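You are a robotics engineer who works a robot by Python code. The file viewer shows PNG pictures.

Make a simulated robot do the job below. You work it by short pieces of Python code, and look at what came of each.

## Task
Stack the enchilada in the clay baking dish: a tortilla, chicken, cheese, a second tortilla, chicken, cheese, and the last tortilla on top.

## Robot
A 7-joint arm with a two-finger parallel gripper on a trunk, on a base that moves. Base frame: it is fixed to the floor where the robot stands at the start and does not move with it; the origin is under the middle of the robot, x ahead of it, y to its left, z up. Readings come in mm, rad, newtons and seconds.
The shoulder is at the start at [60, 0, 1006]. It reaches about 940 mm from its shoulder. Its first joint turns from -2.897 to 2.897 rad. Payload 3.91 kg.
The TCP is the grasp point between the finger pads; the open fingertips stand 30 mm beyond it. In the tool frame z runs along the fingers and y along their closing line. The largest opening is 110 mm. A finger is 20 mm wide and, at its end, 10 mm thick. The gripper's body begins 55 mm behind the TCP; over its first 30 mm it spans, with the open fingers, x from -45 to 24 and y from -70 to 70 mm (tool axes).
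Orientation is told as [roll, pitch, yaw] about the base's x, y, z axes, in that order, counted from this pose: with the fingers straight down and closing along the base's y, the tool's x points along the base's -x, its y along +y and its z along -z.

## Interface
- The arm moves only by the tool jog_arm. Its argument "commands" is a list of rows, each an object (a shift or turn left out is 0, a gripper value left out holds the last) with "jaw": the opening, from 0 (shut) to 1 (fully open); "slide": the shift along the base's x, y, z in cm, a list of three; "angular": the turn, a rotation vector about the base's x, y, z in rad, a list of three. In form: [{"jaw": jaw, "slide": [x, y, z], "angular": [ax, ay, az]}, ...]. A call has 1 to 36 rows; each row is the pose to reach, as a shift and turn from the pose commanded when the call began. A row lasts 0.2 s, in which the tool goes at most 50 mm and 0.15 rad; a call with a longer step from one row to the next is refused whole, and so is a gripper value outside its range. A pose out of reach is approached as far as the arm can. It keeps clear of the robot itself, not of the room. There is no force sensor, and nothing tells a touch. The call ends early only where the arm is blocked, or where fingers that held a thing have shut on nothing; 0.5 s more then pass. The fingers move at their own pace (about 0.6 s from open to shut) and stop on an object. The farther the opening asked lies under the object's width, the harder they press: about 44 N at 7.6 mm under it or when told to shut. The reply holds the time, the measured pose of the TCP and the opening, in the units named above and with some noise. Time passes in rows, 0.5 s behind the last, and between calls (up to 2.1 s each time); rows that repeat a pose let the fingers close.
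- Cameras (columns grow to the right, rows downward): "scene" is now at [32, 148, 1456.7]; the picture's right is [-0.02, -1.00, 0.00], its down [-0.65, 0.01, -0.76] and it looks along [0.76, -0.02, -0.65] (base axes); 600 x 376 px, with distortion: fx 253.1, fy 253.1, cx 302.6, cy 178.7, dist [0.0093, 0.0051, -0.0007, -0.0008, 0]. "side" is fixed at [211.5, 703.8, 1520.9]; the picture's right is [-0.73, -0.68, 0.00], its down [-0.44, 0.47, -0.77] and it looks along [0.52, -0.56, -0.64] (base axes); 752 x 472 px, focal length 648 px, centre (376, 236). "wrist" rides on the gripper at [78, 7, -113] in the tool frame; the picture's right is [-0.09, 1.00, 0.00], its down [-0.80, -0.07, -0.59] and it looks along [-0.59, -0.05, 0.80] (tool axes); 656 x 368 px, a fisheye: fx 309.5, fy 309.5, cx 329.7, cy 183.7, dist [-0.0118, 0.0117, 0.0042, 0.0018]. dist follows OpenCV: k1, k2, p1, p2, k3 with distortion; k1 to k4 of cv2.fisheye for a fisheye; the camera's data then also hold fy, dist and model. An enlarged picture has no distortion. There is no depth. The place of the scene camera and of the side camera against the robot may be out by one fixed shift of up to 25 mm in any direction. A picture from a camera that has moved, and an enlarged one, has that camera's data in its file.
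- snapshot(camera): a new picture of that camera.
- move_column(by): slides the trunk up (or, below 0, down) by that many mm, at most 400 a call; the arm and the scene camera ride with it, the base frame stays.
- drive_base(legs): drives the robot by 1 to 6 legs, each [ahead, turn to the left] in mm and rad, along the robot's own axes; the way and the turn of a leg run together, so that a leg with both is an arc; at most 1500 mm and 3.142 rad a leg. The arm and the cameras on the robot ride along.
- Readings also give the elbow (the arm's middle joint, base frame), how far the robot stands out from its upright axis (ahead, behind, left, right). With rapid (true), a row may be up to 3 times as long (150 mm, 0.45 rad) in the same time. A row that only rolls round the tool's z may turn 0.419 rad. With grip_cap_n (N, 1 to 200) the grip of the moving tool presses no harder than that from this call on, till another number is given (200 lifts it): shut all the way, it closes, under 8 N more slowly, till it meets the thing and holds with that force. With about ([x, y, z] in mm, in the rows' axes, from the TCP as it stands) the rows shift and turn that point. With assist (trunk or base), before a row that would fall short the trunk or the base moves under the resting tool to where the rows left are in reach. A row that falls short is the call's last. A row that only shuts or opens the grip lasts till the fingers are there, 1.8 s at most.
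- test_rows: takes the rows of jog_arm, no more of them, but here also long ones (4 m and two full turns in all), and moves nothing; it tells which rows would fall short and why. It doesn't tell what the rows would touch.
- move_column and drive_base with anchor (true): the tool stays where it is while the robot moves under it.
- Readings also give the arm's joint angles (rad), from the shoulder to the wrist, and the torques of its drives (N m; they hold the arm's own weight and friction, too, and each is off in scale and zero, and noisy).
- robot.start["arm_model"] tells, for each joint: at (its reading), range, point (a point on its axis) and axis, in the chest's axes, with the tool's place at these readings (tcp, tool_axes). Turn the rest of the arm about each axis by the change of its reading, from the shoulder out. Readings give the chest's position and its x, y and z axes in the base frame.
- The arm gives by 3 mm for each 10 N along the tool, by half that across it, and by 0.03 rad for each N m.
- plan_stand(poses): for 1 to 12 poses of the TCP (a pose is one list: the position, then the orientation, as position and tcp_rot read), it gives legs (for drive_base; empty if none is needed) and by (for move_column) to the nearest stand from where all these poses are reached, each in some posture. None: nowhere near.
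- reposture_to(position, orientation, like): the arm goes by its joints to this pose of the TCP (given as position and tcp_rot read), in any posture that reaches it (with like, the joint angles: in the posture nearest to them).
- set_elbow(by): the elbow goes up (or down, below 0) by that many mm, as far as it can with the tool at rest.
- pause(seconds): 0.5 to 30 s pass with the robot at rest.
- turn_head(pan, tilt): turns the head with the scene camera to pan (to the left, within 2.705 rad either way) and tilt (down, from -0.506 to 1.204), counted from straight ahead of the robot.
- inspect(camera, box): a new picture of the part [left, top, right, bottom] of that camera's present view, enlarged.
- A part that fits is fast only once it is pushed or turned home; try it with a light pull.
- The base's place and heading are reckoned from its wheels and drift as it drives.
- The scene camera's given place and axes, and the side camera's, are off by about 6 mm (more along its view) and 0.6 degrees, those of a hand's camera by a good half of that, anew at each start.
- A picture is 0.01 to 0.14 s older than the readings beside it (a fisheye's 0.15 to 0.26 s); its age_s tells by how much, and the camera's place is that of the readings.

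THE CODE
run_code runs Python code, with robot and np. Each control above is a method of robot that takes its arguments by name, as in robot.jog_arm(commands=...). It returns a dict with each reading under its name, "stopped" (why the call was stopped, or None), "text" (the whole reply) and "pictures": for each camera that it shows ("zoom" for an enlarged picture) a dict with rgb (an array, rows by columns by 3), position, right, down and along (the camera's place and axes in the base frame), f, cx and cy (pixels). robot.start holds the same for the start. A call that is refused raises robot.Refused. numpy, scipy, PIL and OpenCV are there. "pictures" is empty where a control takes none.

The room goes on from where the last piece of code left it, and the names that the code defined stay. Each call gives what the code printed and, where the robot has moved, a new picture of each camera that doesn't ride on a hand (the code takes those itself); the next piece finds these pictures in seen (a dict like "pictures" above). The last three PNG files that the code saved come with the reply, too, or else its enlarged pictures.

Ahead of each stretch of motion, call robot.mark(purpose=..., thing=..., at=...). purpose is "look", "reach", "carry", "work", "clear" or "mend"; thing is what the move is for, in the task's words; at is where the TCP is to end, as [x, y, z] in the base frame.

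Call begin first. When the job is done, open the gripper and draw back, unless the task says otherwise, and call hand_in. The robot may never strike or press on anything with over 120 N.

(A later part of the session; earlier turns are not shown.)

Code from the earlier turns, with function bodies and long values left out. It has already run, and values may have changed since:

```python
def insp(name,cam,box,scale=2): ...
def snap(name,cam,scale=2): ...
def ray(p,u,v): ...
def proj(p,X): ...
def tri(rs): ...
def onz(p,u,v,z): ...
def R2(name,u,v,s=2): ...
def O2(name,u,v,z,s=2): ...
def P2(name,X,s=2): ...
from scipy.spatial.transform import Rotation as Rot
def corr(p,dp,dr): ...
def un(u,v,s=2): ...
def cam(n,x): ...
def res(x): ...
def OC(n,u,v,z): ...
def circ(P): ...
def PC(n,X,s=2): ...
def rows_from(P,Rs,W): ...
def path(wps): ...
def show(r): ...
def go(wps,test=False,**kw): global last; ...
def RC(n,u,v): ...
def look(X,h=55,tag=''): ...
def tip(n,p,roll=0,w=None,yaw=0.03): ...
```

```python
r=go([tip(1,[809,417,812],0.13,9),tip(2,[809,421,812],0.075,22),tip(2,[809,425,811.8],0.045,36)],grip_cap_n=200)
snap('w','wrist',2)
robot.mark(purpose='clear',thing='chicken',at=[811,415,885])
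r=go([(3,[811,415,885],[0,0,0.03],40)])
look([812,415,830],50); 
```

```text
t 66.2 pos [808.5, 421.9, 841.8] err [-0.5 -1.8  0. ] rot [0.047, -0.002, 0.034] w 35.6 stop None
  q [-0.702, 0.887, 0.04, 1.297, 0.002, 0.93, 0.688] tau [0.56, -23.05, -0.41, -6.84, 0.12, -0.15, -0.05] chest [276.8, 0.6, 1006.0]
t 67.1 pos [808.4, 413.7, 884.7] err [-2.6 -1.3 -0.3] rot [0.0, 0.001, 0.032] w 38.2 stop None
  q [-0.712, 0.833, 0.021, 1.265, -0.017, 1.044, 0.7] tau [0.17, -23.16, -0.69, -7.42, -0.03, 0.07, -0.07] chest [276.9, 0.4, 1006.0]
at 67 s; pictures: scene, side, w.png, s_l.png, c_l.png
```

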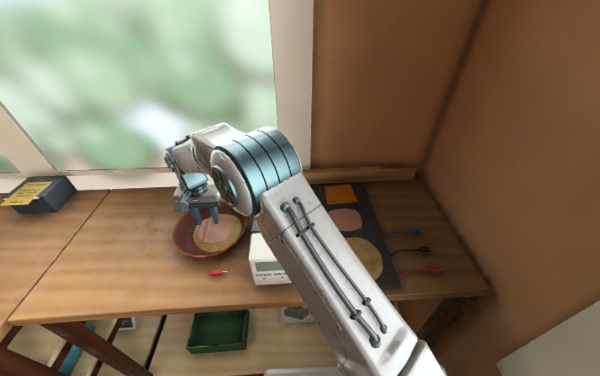

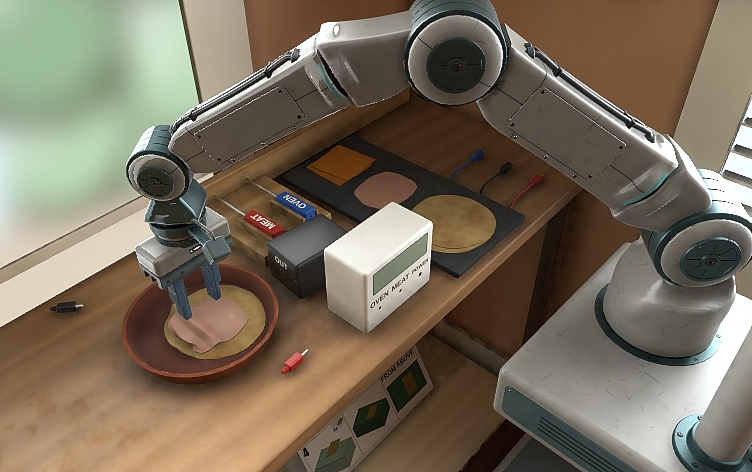

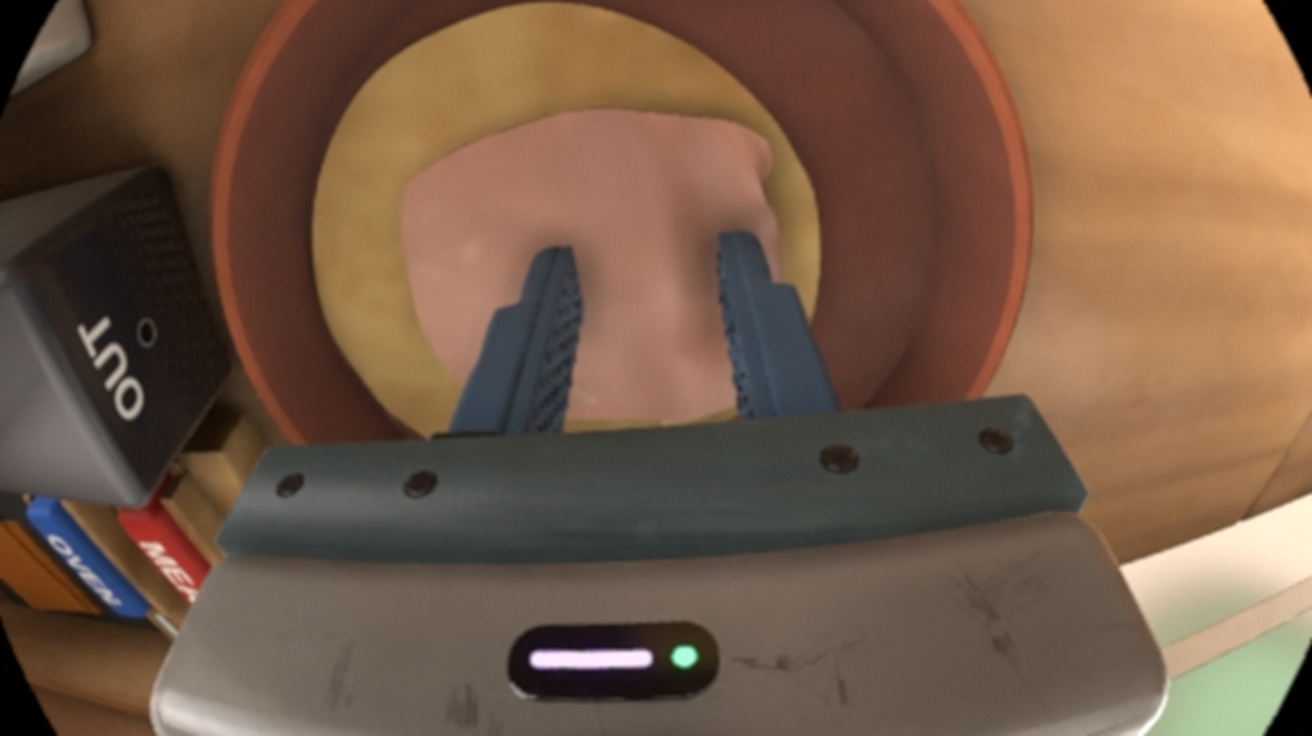

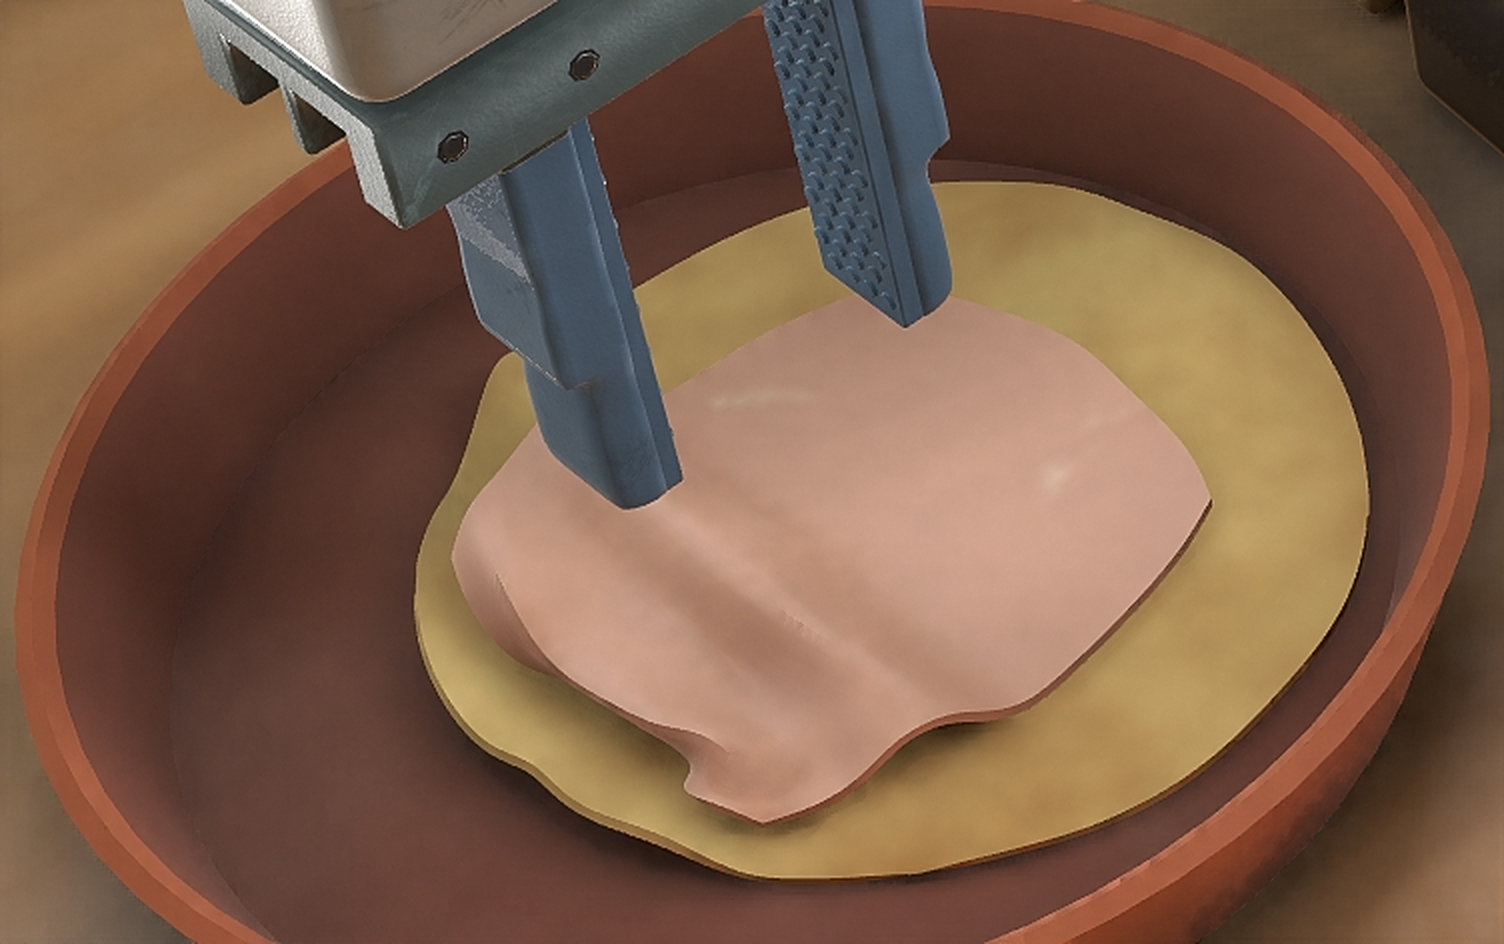

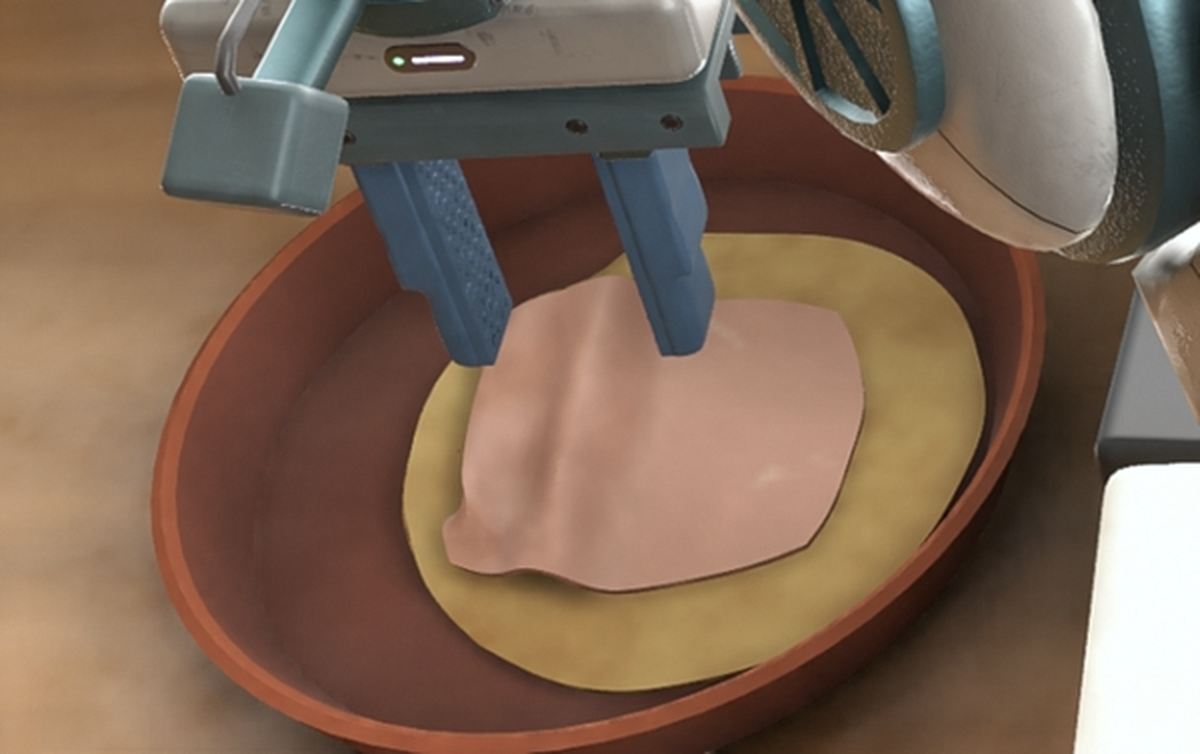

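```python
print('tort',circ([OC('c_l',*p,810.5) for p in [(403,500),(420,410),(450,620),(630,691),(760,662),(930,535),(985,400),(930,278),(800,234)]]))
print('chick',[OC('c_l',*p,813) for p in [(864,400),(838,314),(808,546),(450,563),(463,470)]])
robot.mark(purpose='reach',thing='cheese',at=[956,0,846])
wp=[(3,[840,345,938],[0,0,0.05],42),(7,[935,85,940],[0,0,0.11],42),(3,[954,10,895],[0,0,0.125],42),(4,[957,0.5,848.5],None,42)]
r=go(wp)
insp('s_k','side',[295,120,410,200]); snap('w','wrist');insp('s_t','side',[145,275,280,372]);
```

```text
tort (array([809.5, 396. ]), np.float64(72.2), np.float64(1.27))
chick [array([819.6, 355.1, 813. ]), array([848.7, 367.3, 813. ]), array([774.6, 360.3, 813. ]), array([772.2, 446.7, 813. ]), array([800.4, 451.6, 813. ])]
t 70.9 pos [957.0, -0.9, 847.5] err [ 0.  -1.4 -1. ] rot [-0.002, -0.004, 0.126] w 41.5 stop None
  q [-0.002, 0.855, 0.005, 1.34, -0.005, 0.942, -0.122] tau [0.59, -22.55, -0.85, -7.62, -0.03, -0.03, -0.12] chest [276.8, 0.3, 1006.0]
at 71 s; pictures: scene, side, s_k.png, w.png, s_t.png
```

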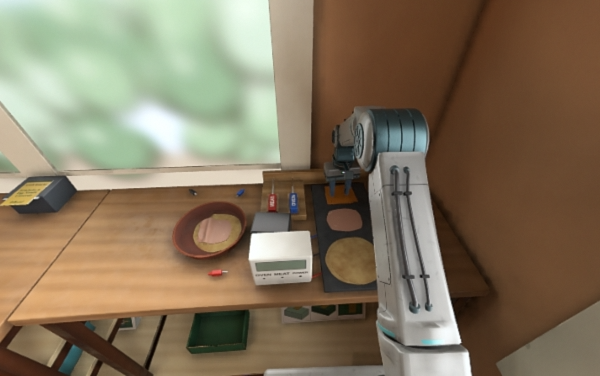

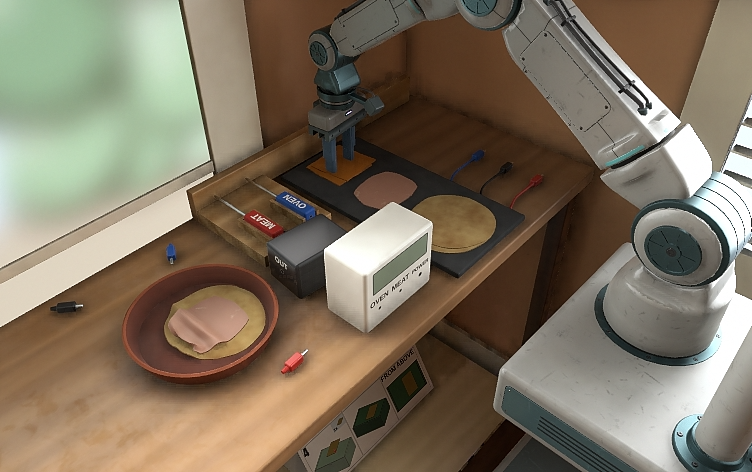

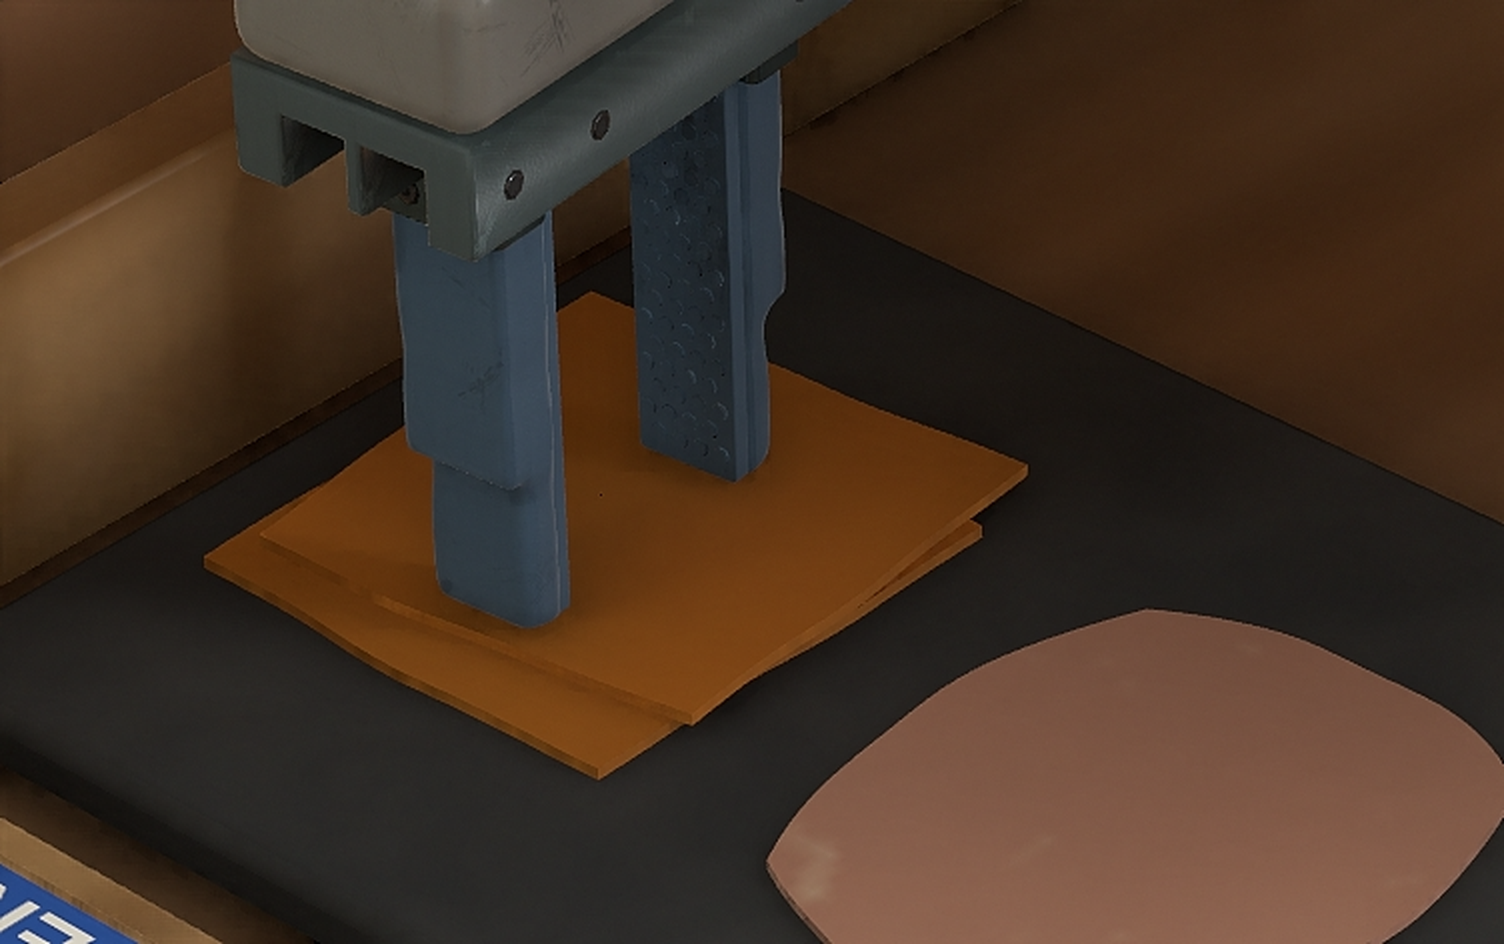

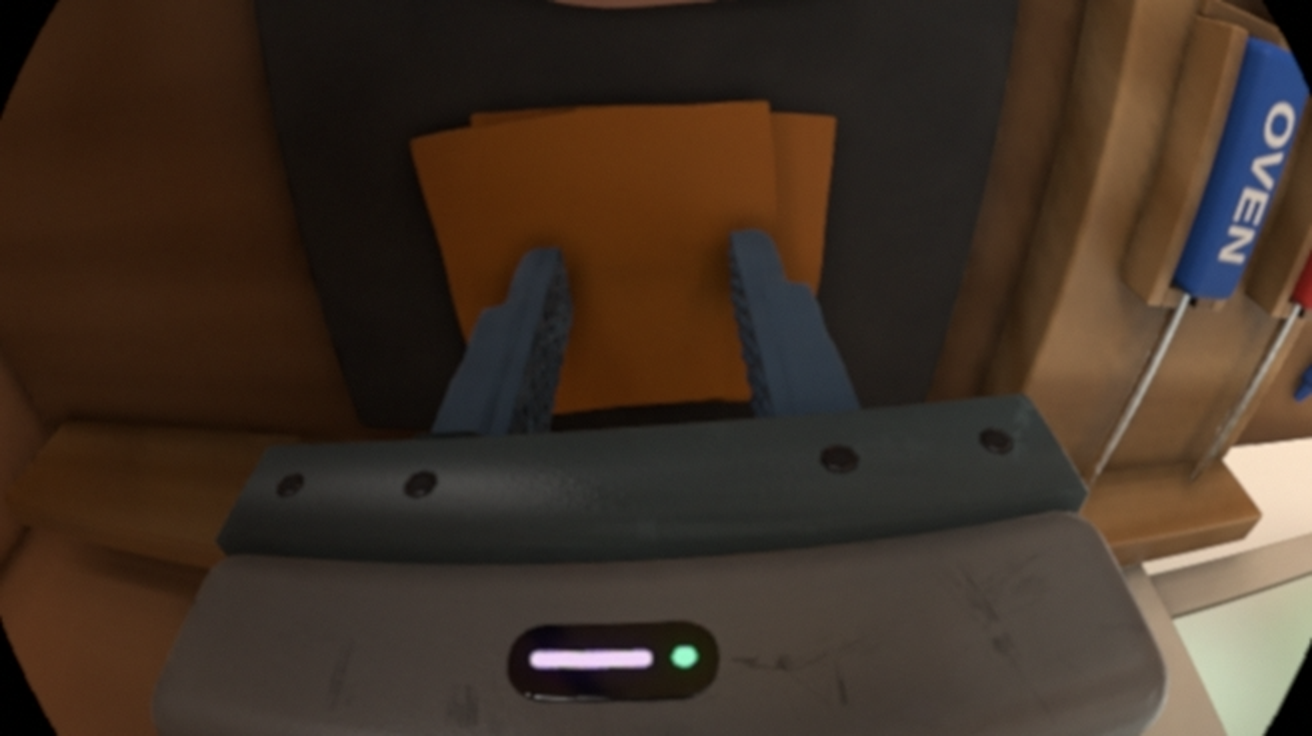

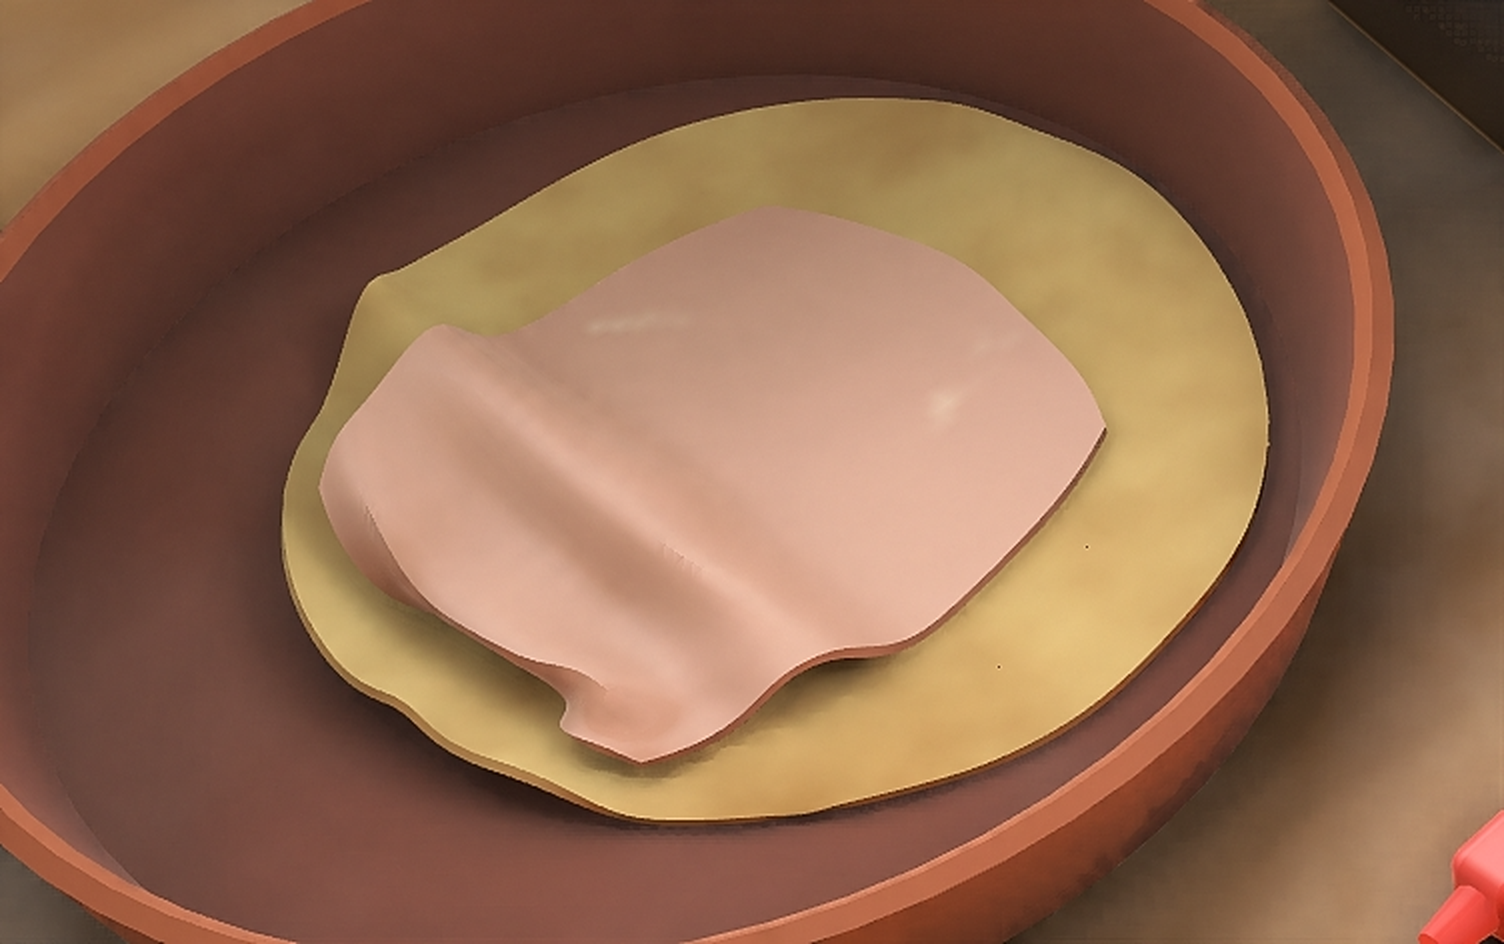

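```python
r=go([(1,[957,0.5,845],None,None)])
r=go([(1,[957,0.5,844.9],None,33),(1,[957,0.5,844.8],None,24),(1,[957,0.5,844.7],None,15)])
insp('s_k','side',[295,120,410,200]); snap('w','wrist');
```

```text
t 71.3 pos [955.7, 0.1, 846.3] err [-1.3 -0.4  1.3] rot [-0.002, -0.005, 0.126] w 41.5 stop None
  q [0.0, 0.857, 0.005, 1.339, -0.005, 0.939, -0.122] tau [0.25, -19.78, -0.73, -6.58, 0.0, -0.33, -0.1] chest [276.6, 0.2, 1006.0]
t 72.7 pos [956.6, 0.1, 846.1] err [-0.4 -0.4  1.4] rot [-0.002, -0.005, 0.126] w 12.3 stop None
  q [-0.002, 0.859, 0.003, 1.335, -0.005, 0.942, -0.12] tau [0.33, -20.61, -0.75, -6.33, 0.03, -0.17, -0.06] chest [276.5, 0.2, 1006.0]
at 73 s; pictures: scene, side, s_k.png, w.png
```

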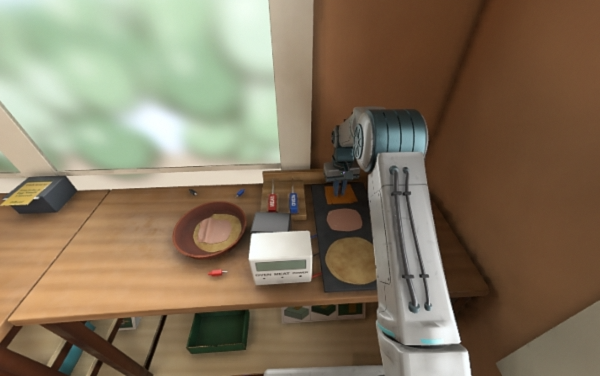

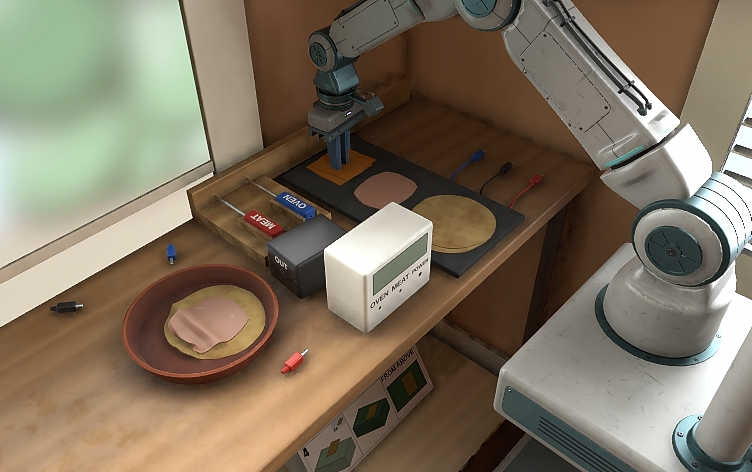

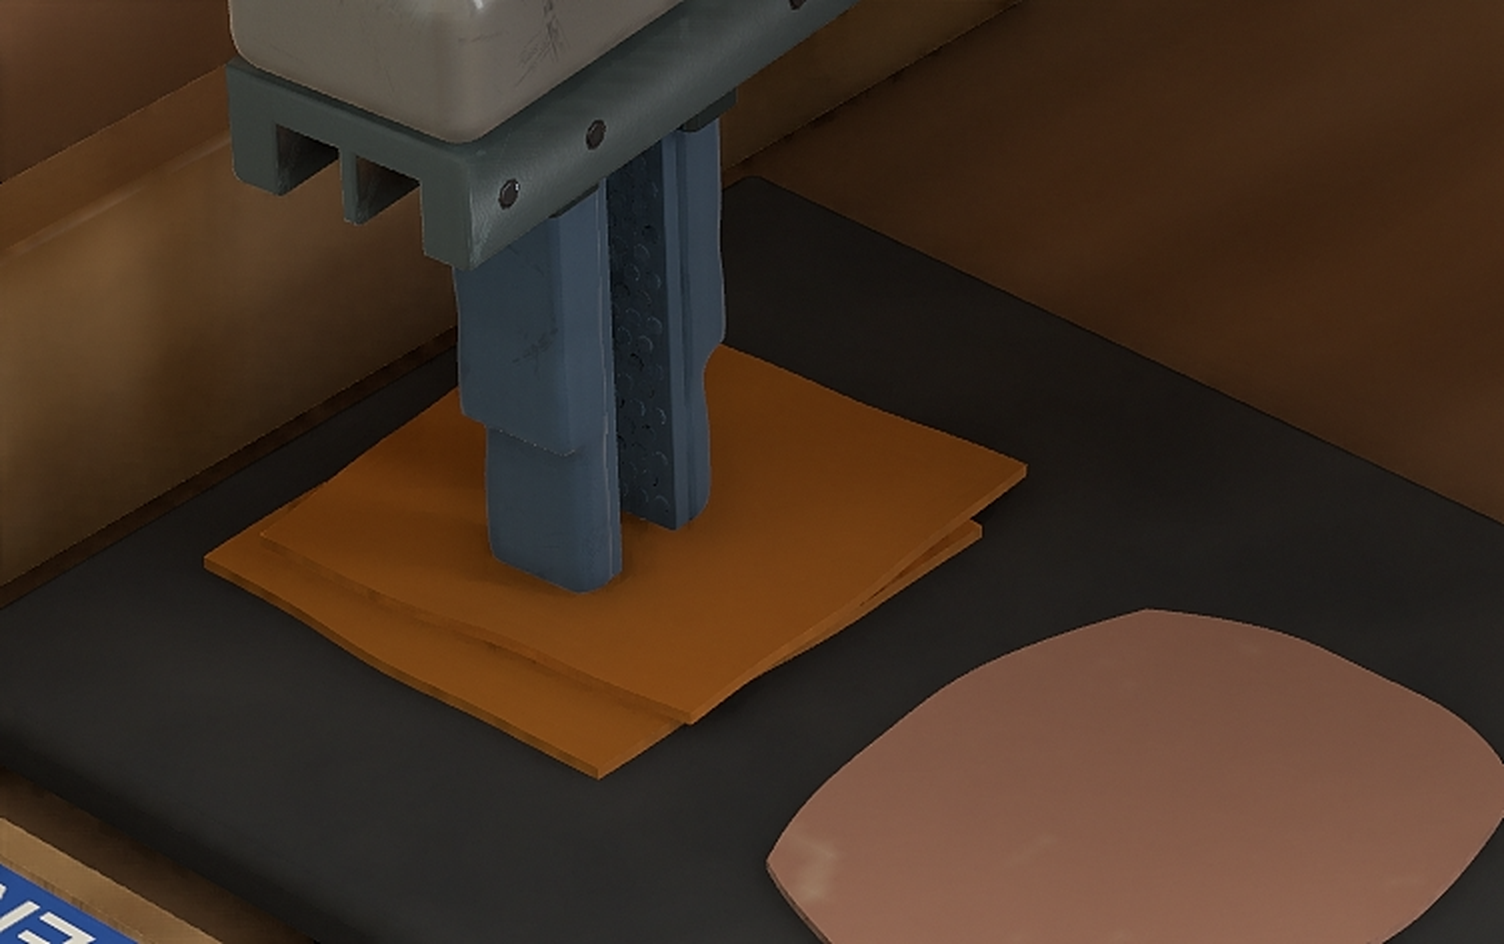

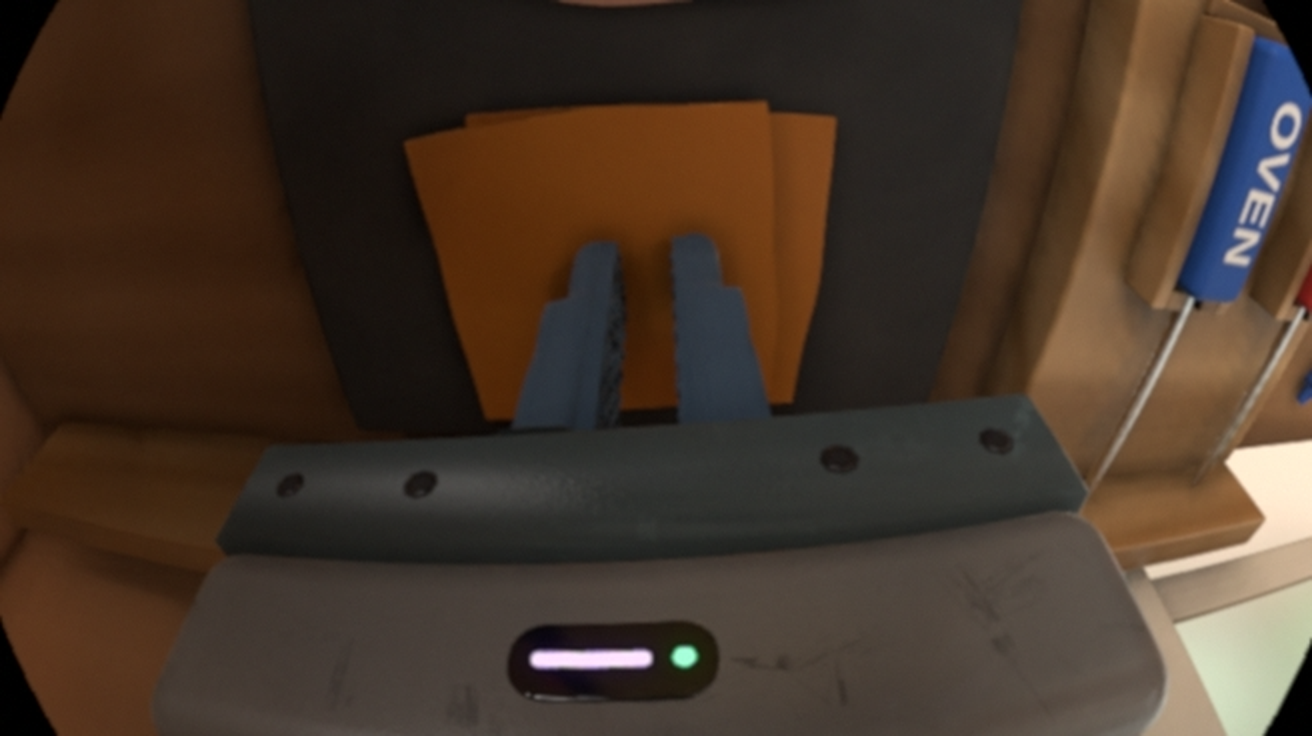

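```python
robot.mark(purpose='mend',thing='cheese',at=[957,-1,846])
r=go([(1,[957,0,850],None,15),(2,[957,-0.5,850],None,50),(1,[957,-0.5,848],None,50),(2,[957,-0.5,842.3],None,50)])
r=go([(1,None,None,30)],grip_cap_n=25)
insp('s_k','side',[295,120,410,200]); snap('w','wrist');
```

```text
t 74.1 pos [956.0, -1.8, 846.2] err [-1.  -1.3  3.9] rot [-0.003, -0.005, 0.124] w 50.5 stop None
  q [0.0, 0.859, 0.003, 1.34, -0.005, 0.937, -0.122] tau [0.19, -17.92, -0.75, -5.64, 0.01, -0.4, -0.07] chest [276.3, 0.2, 1006.2]
t 75.5 pos [957.9, -1.1, 846.4] err [ 0.9 -0.6  4.1] rot [-0.001, -0.005, 0.123] w 30.4 stop None
  q [-0.002, 0.86, 0.003, 1.333, -0.005, 0.946, -0.122] tau [0.31, -18.49, -0.86, -4.52, 0.02, 0.07, -0.08] chest [276.4, 0.2, 1006.0]
at 76 s; pictures: scene, side, s_k.png, w.png
```

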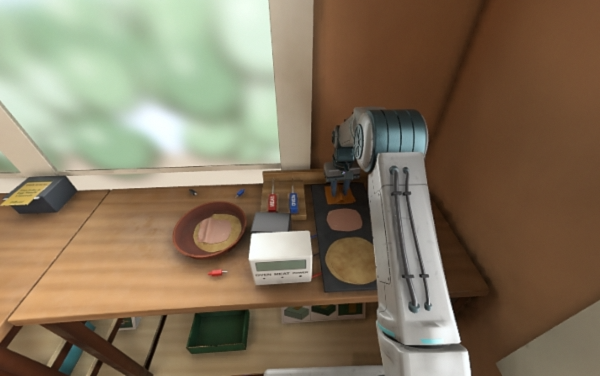

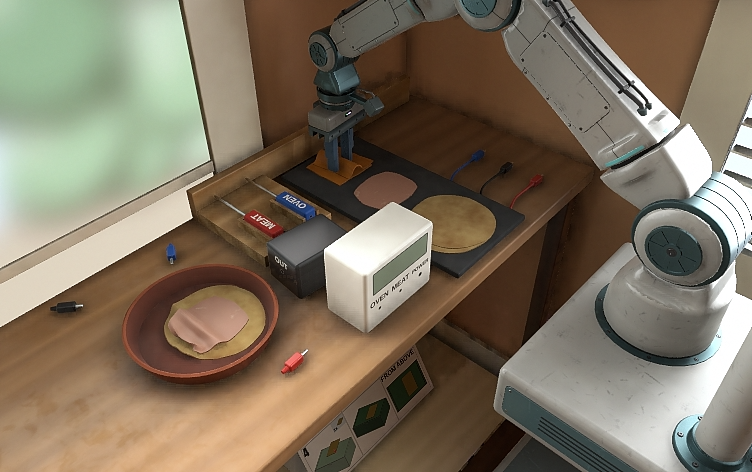

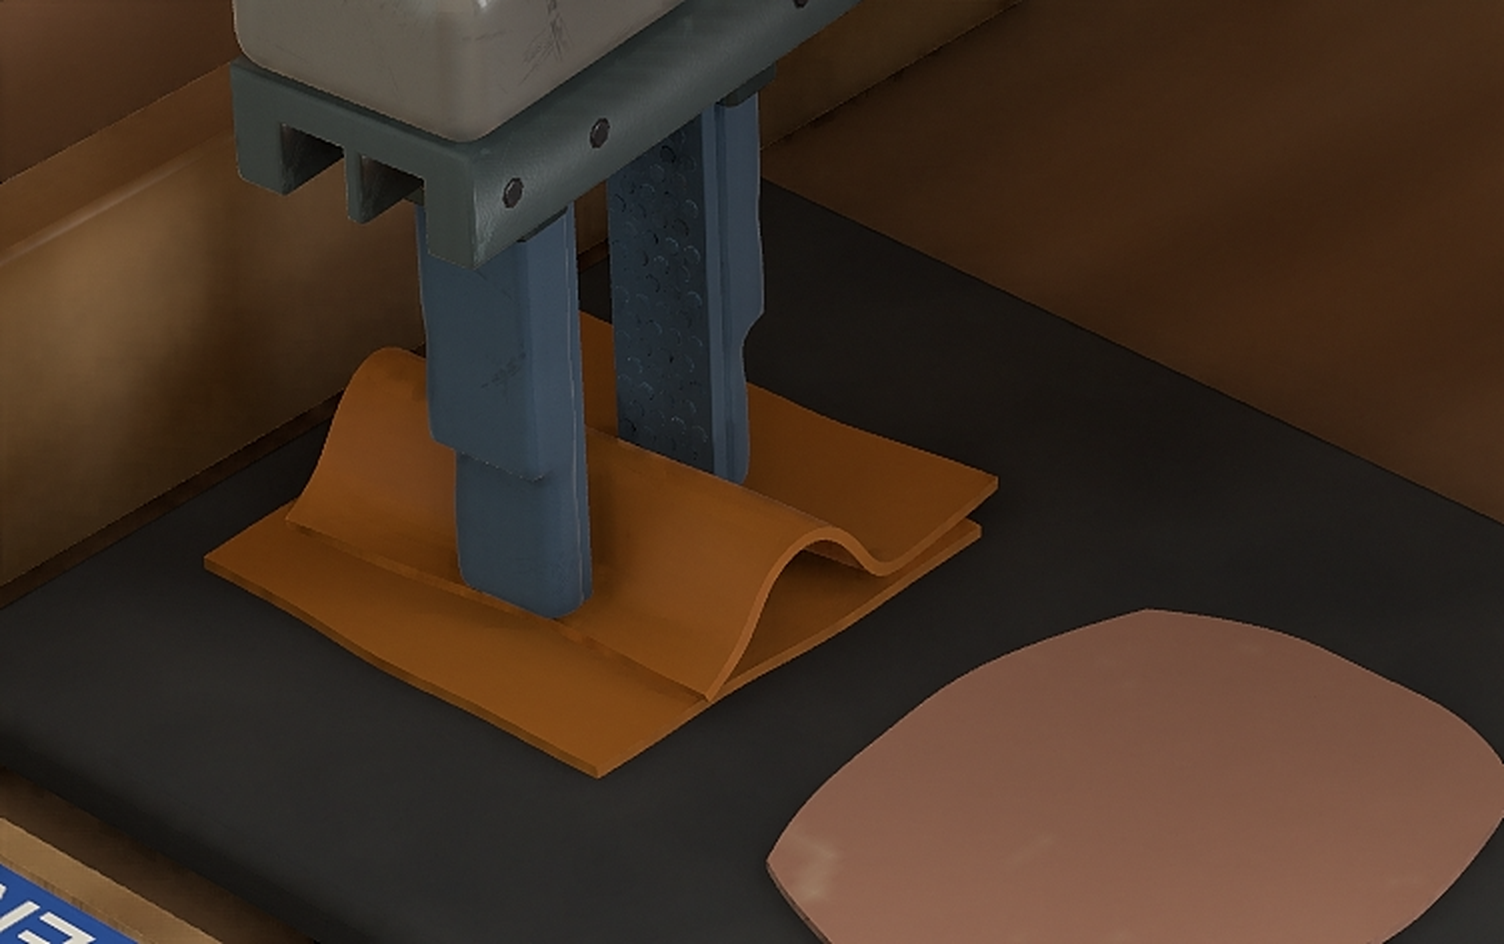

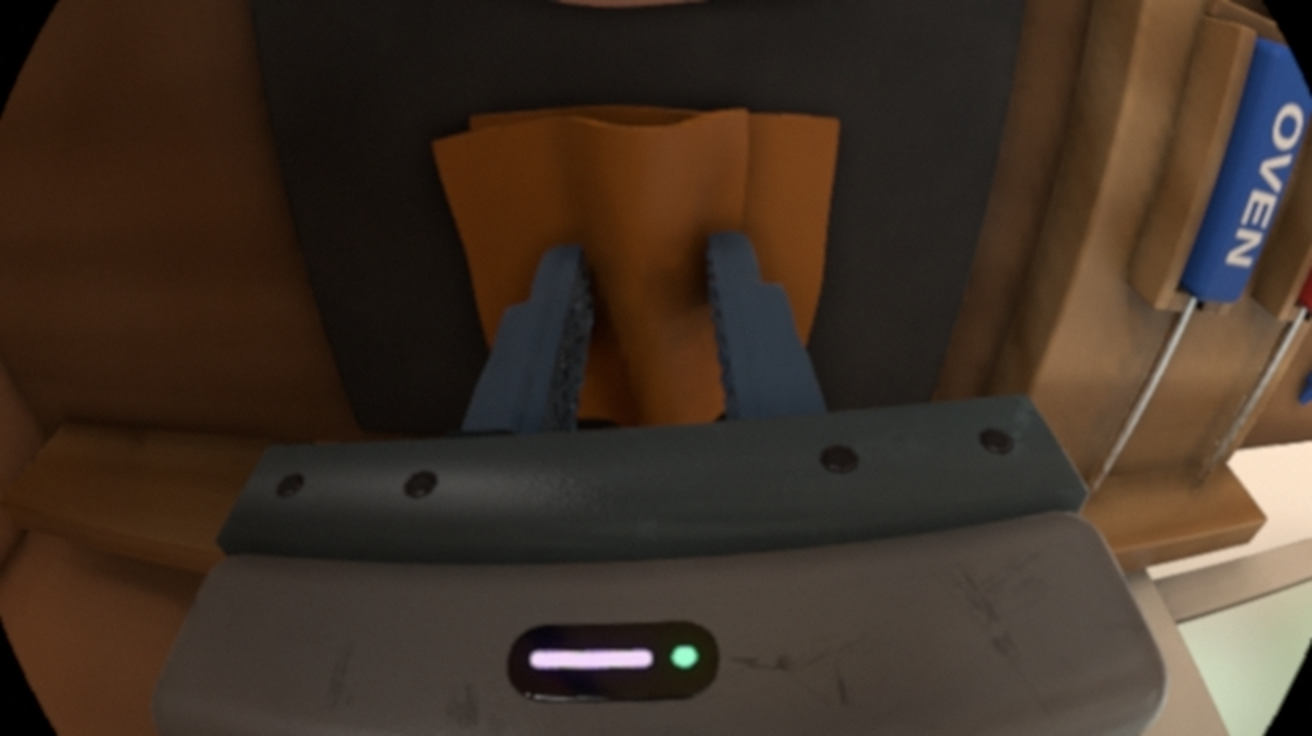

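```python
robot.mark(purpose='reach',thing='cheese',at=[957,-1,846])
r=go([(1,[957,-0.5,844.8],None,30),(1,None,None,0)],grip_cap_n=6)
insp('s_k','side',[295,120,410,200]);
assert 3<r['gripper_width']<9
robot.mark(purpose='carry',thing='cheese',at=[810,408,844])
r=go([(2,[956,1,868],None,None),(4,[935,55,950],None,None),(7,[835,305,952],[0,0,0.05],None),(3,[812,364,915],[0,0,0.03],None),(3,[810,370,884],None,None)])
look([812,395,835],50);
```

```text
t 77.8 pos [958.0, -0.9, 846.6] err [ 1.  -0.4  1.8] rot [-0.003, -0.006, 0.123] w 4.0 stop None
  q [-0.002, 0.859, 0.003, 1.335, -0.007, 0.942, -0.12] tau [0.02, -21.13, -0.8, -6.35, 0.04, -0.05, -0.05] chest [276.6, 0.2, 1006.0]
t 82.0 pos [810.1, 369.1, 884.0] err [ 0.1 -0.9  0. ] rot [0.0, -0.002, 0.036] w 4.6 stop None
  q [-0.644, 0.759, 0.037, 1.414, -0.03, 0.967, 0.649] tau [-0.48, -21.41, -0.49, -7.86, 0.11, -0.06, 0.0] chest [276.9, 0.3, 1006.0]
at 82 s; pictures: scene, side, s_k.png, s_l.png, c_l.png
```

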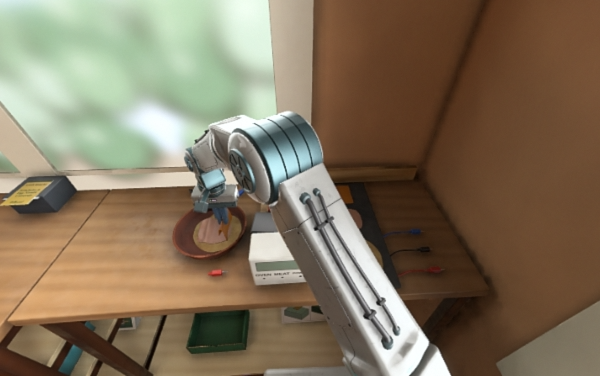

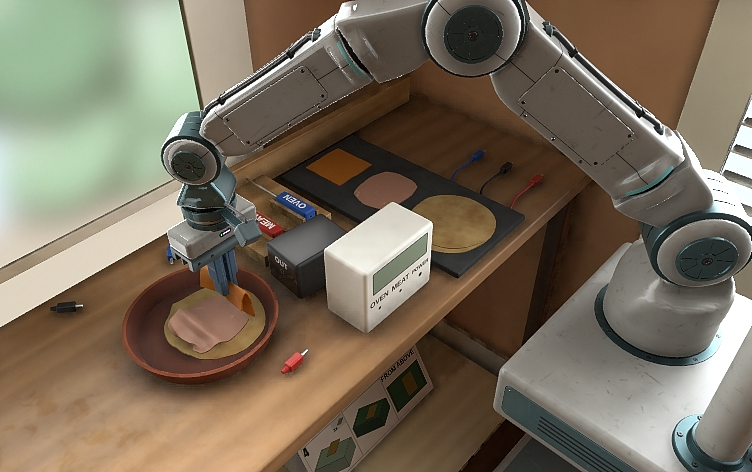

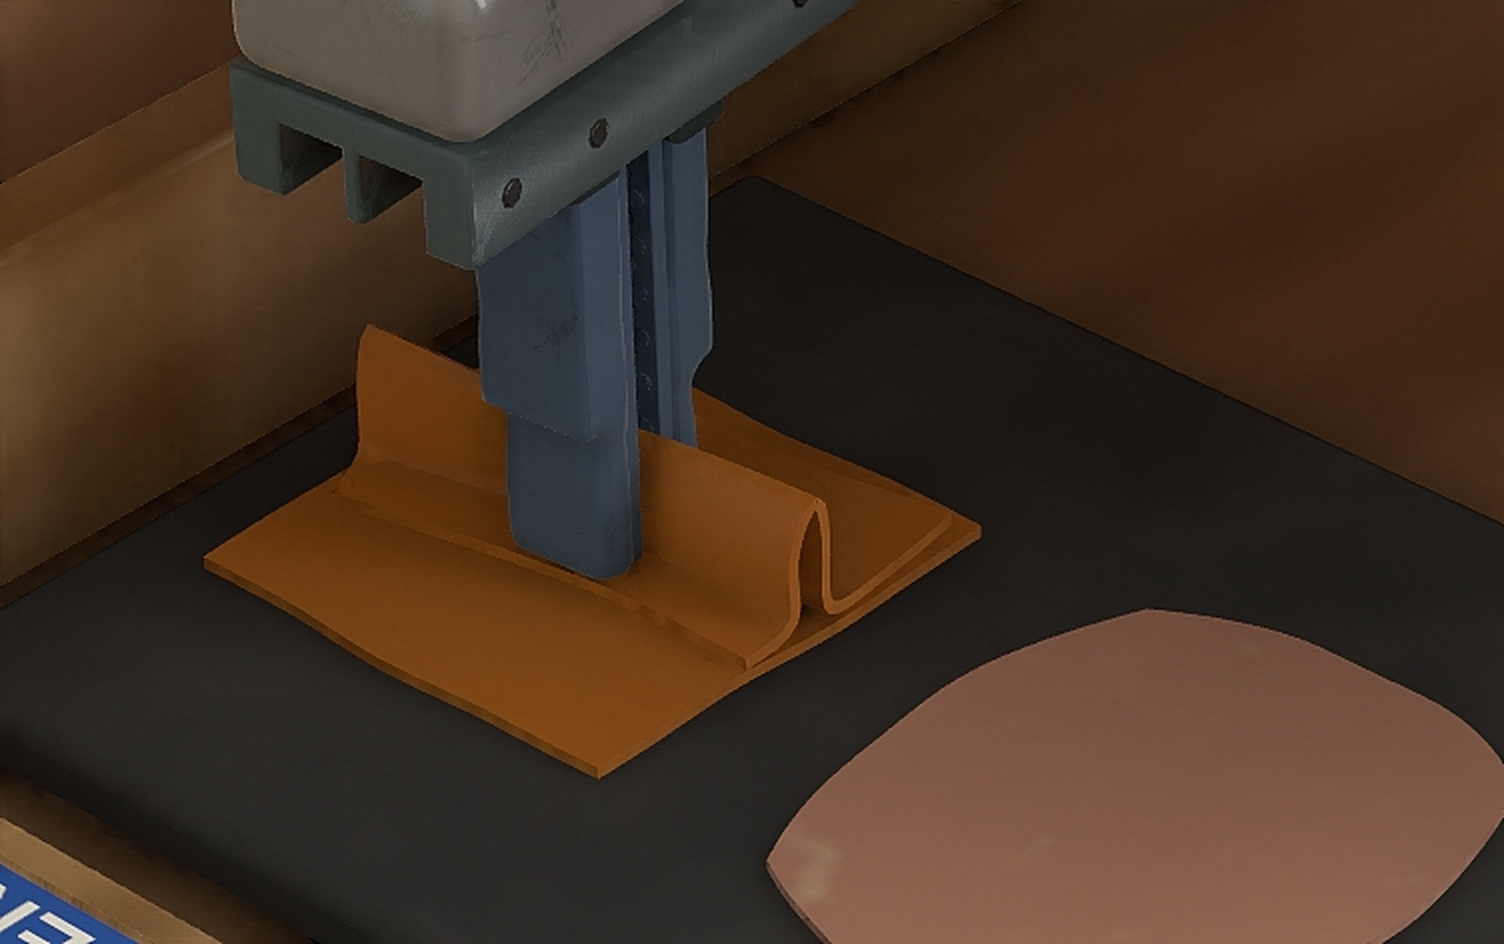

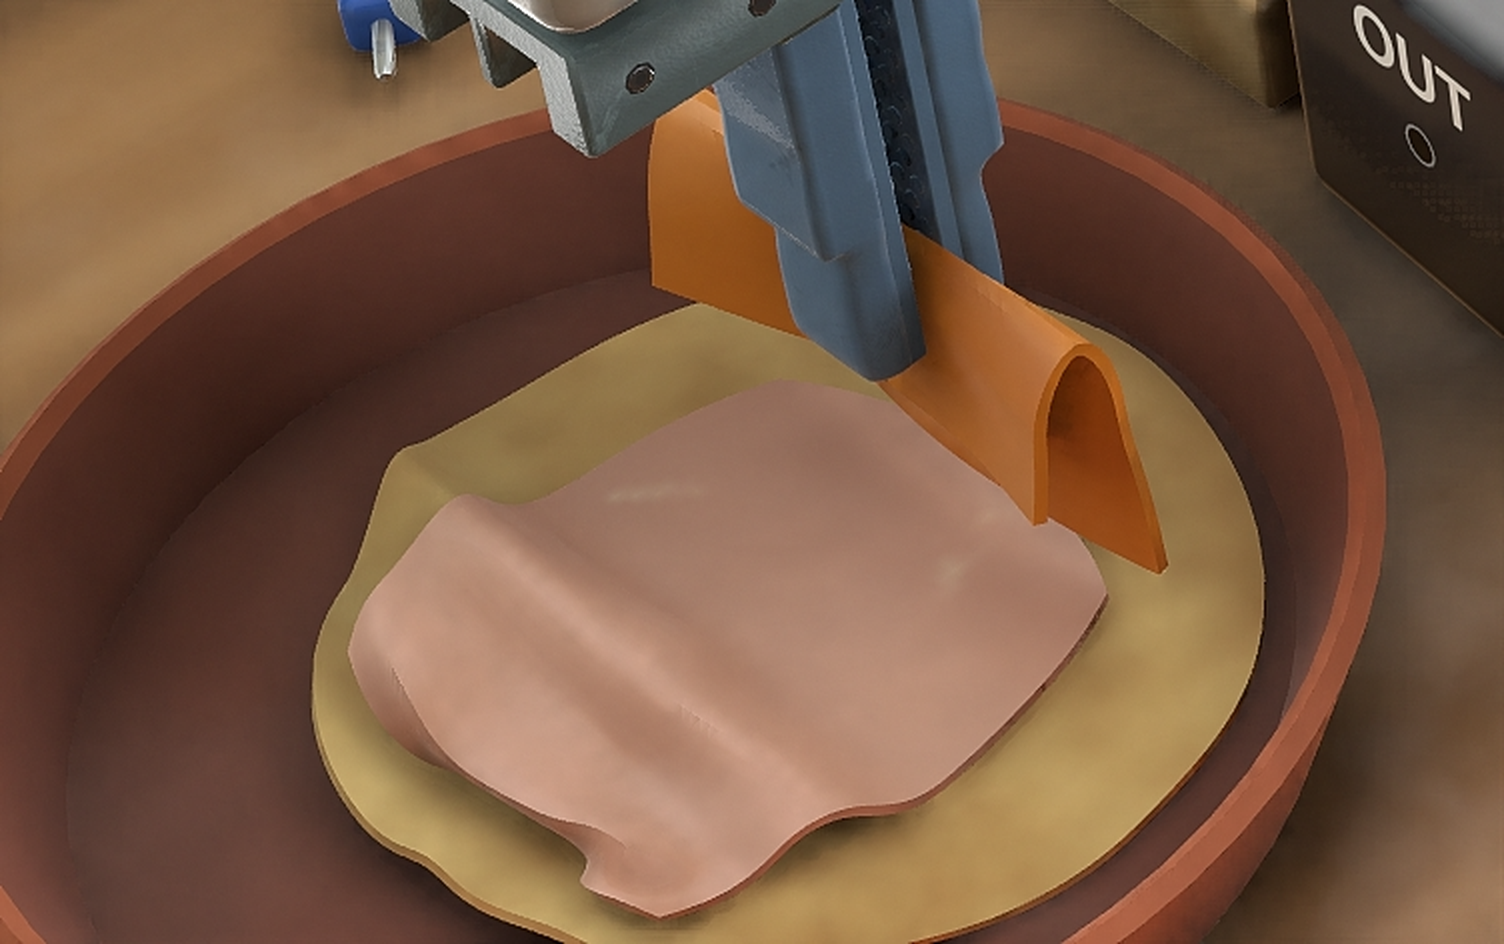

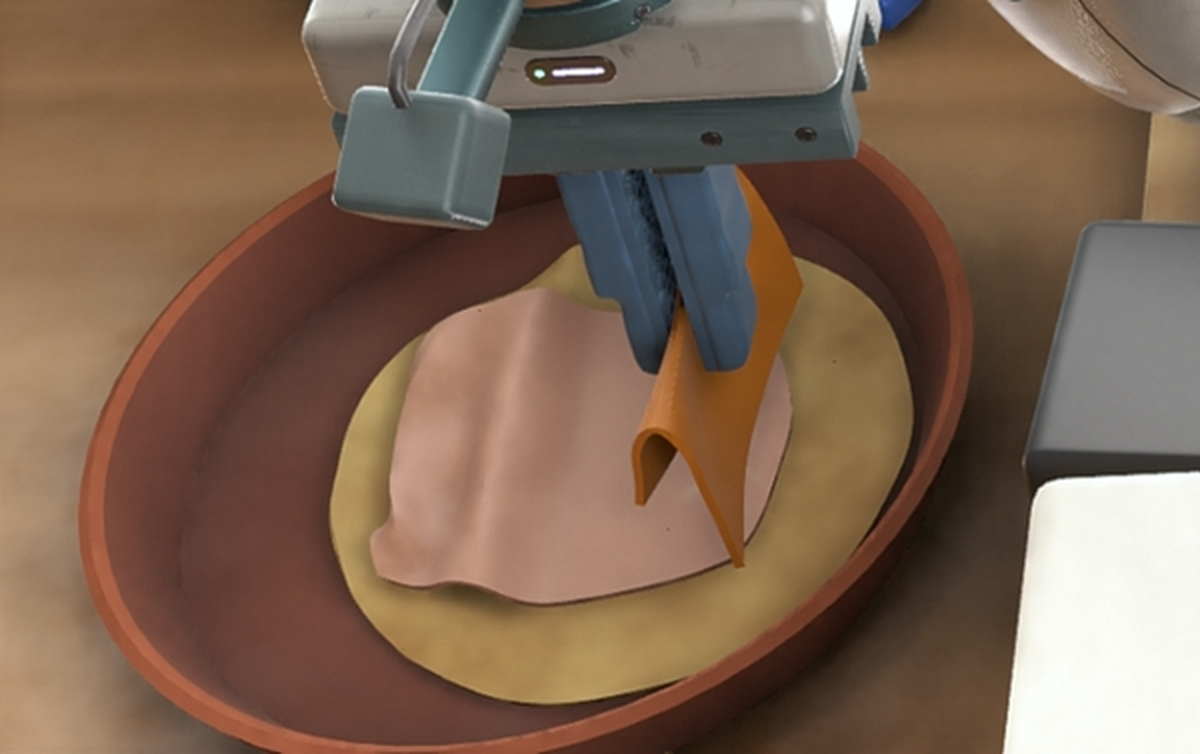

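```python
r=go([tip(2,[810,372,837],0.0),tip(2,[810,388,830],0.1),tip(3,[810,404,826],0.42),tip(2,[810,403,819.5],0.42)])
look([812,405,830],45);
```

```text
t 84.4 pos [810.7, 389.0, 846.3] err [ 0.3 -1.8 -0.6] rot [0.42, -0.003, 0.033] w 4.3 stop None
  q [-0.354, 0.789, 0.328, 1.592, 0.234, 0.581, 0.342] tau [-0.54, -20.96, 1.63, -6.86, 0.21, -0.05, -0.02] chest [276.9, 0.3, 1006.0]
at 84 s; pictures: scene, side, s_l.png, c_l.png
```

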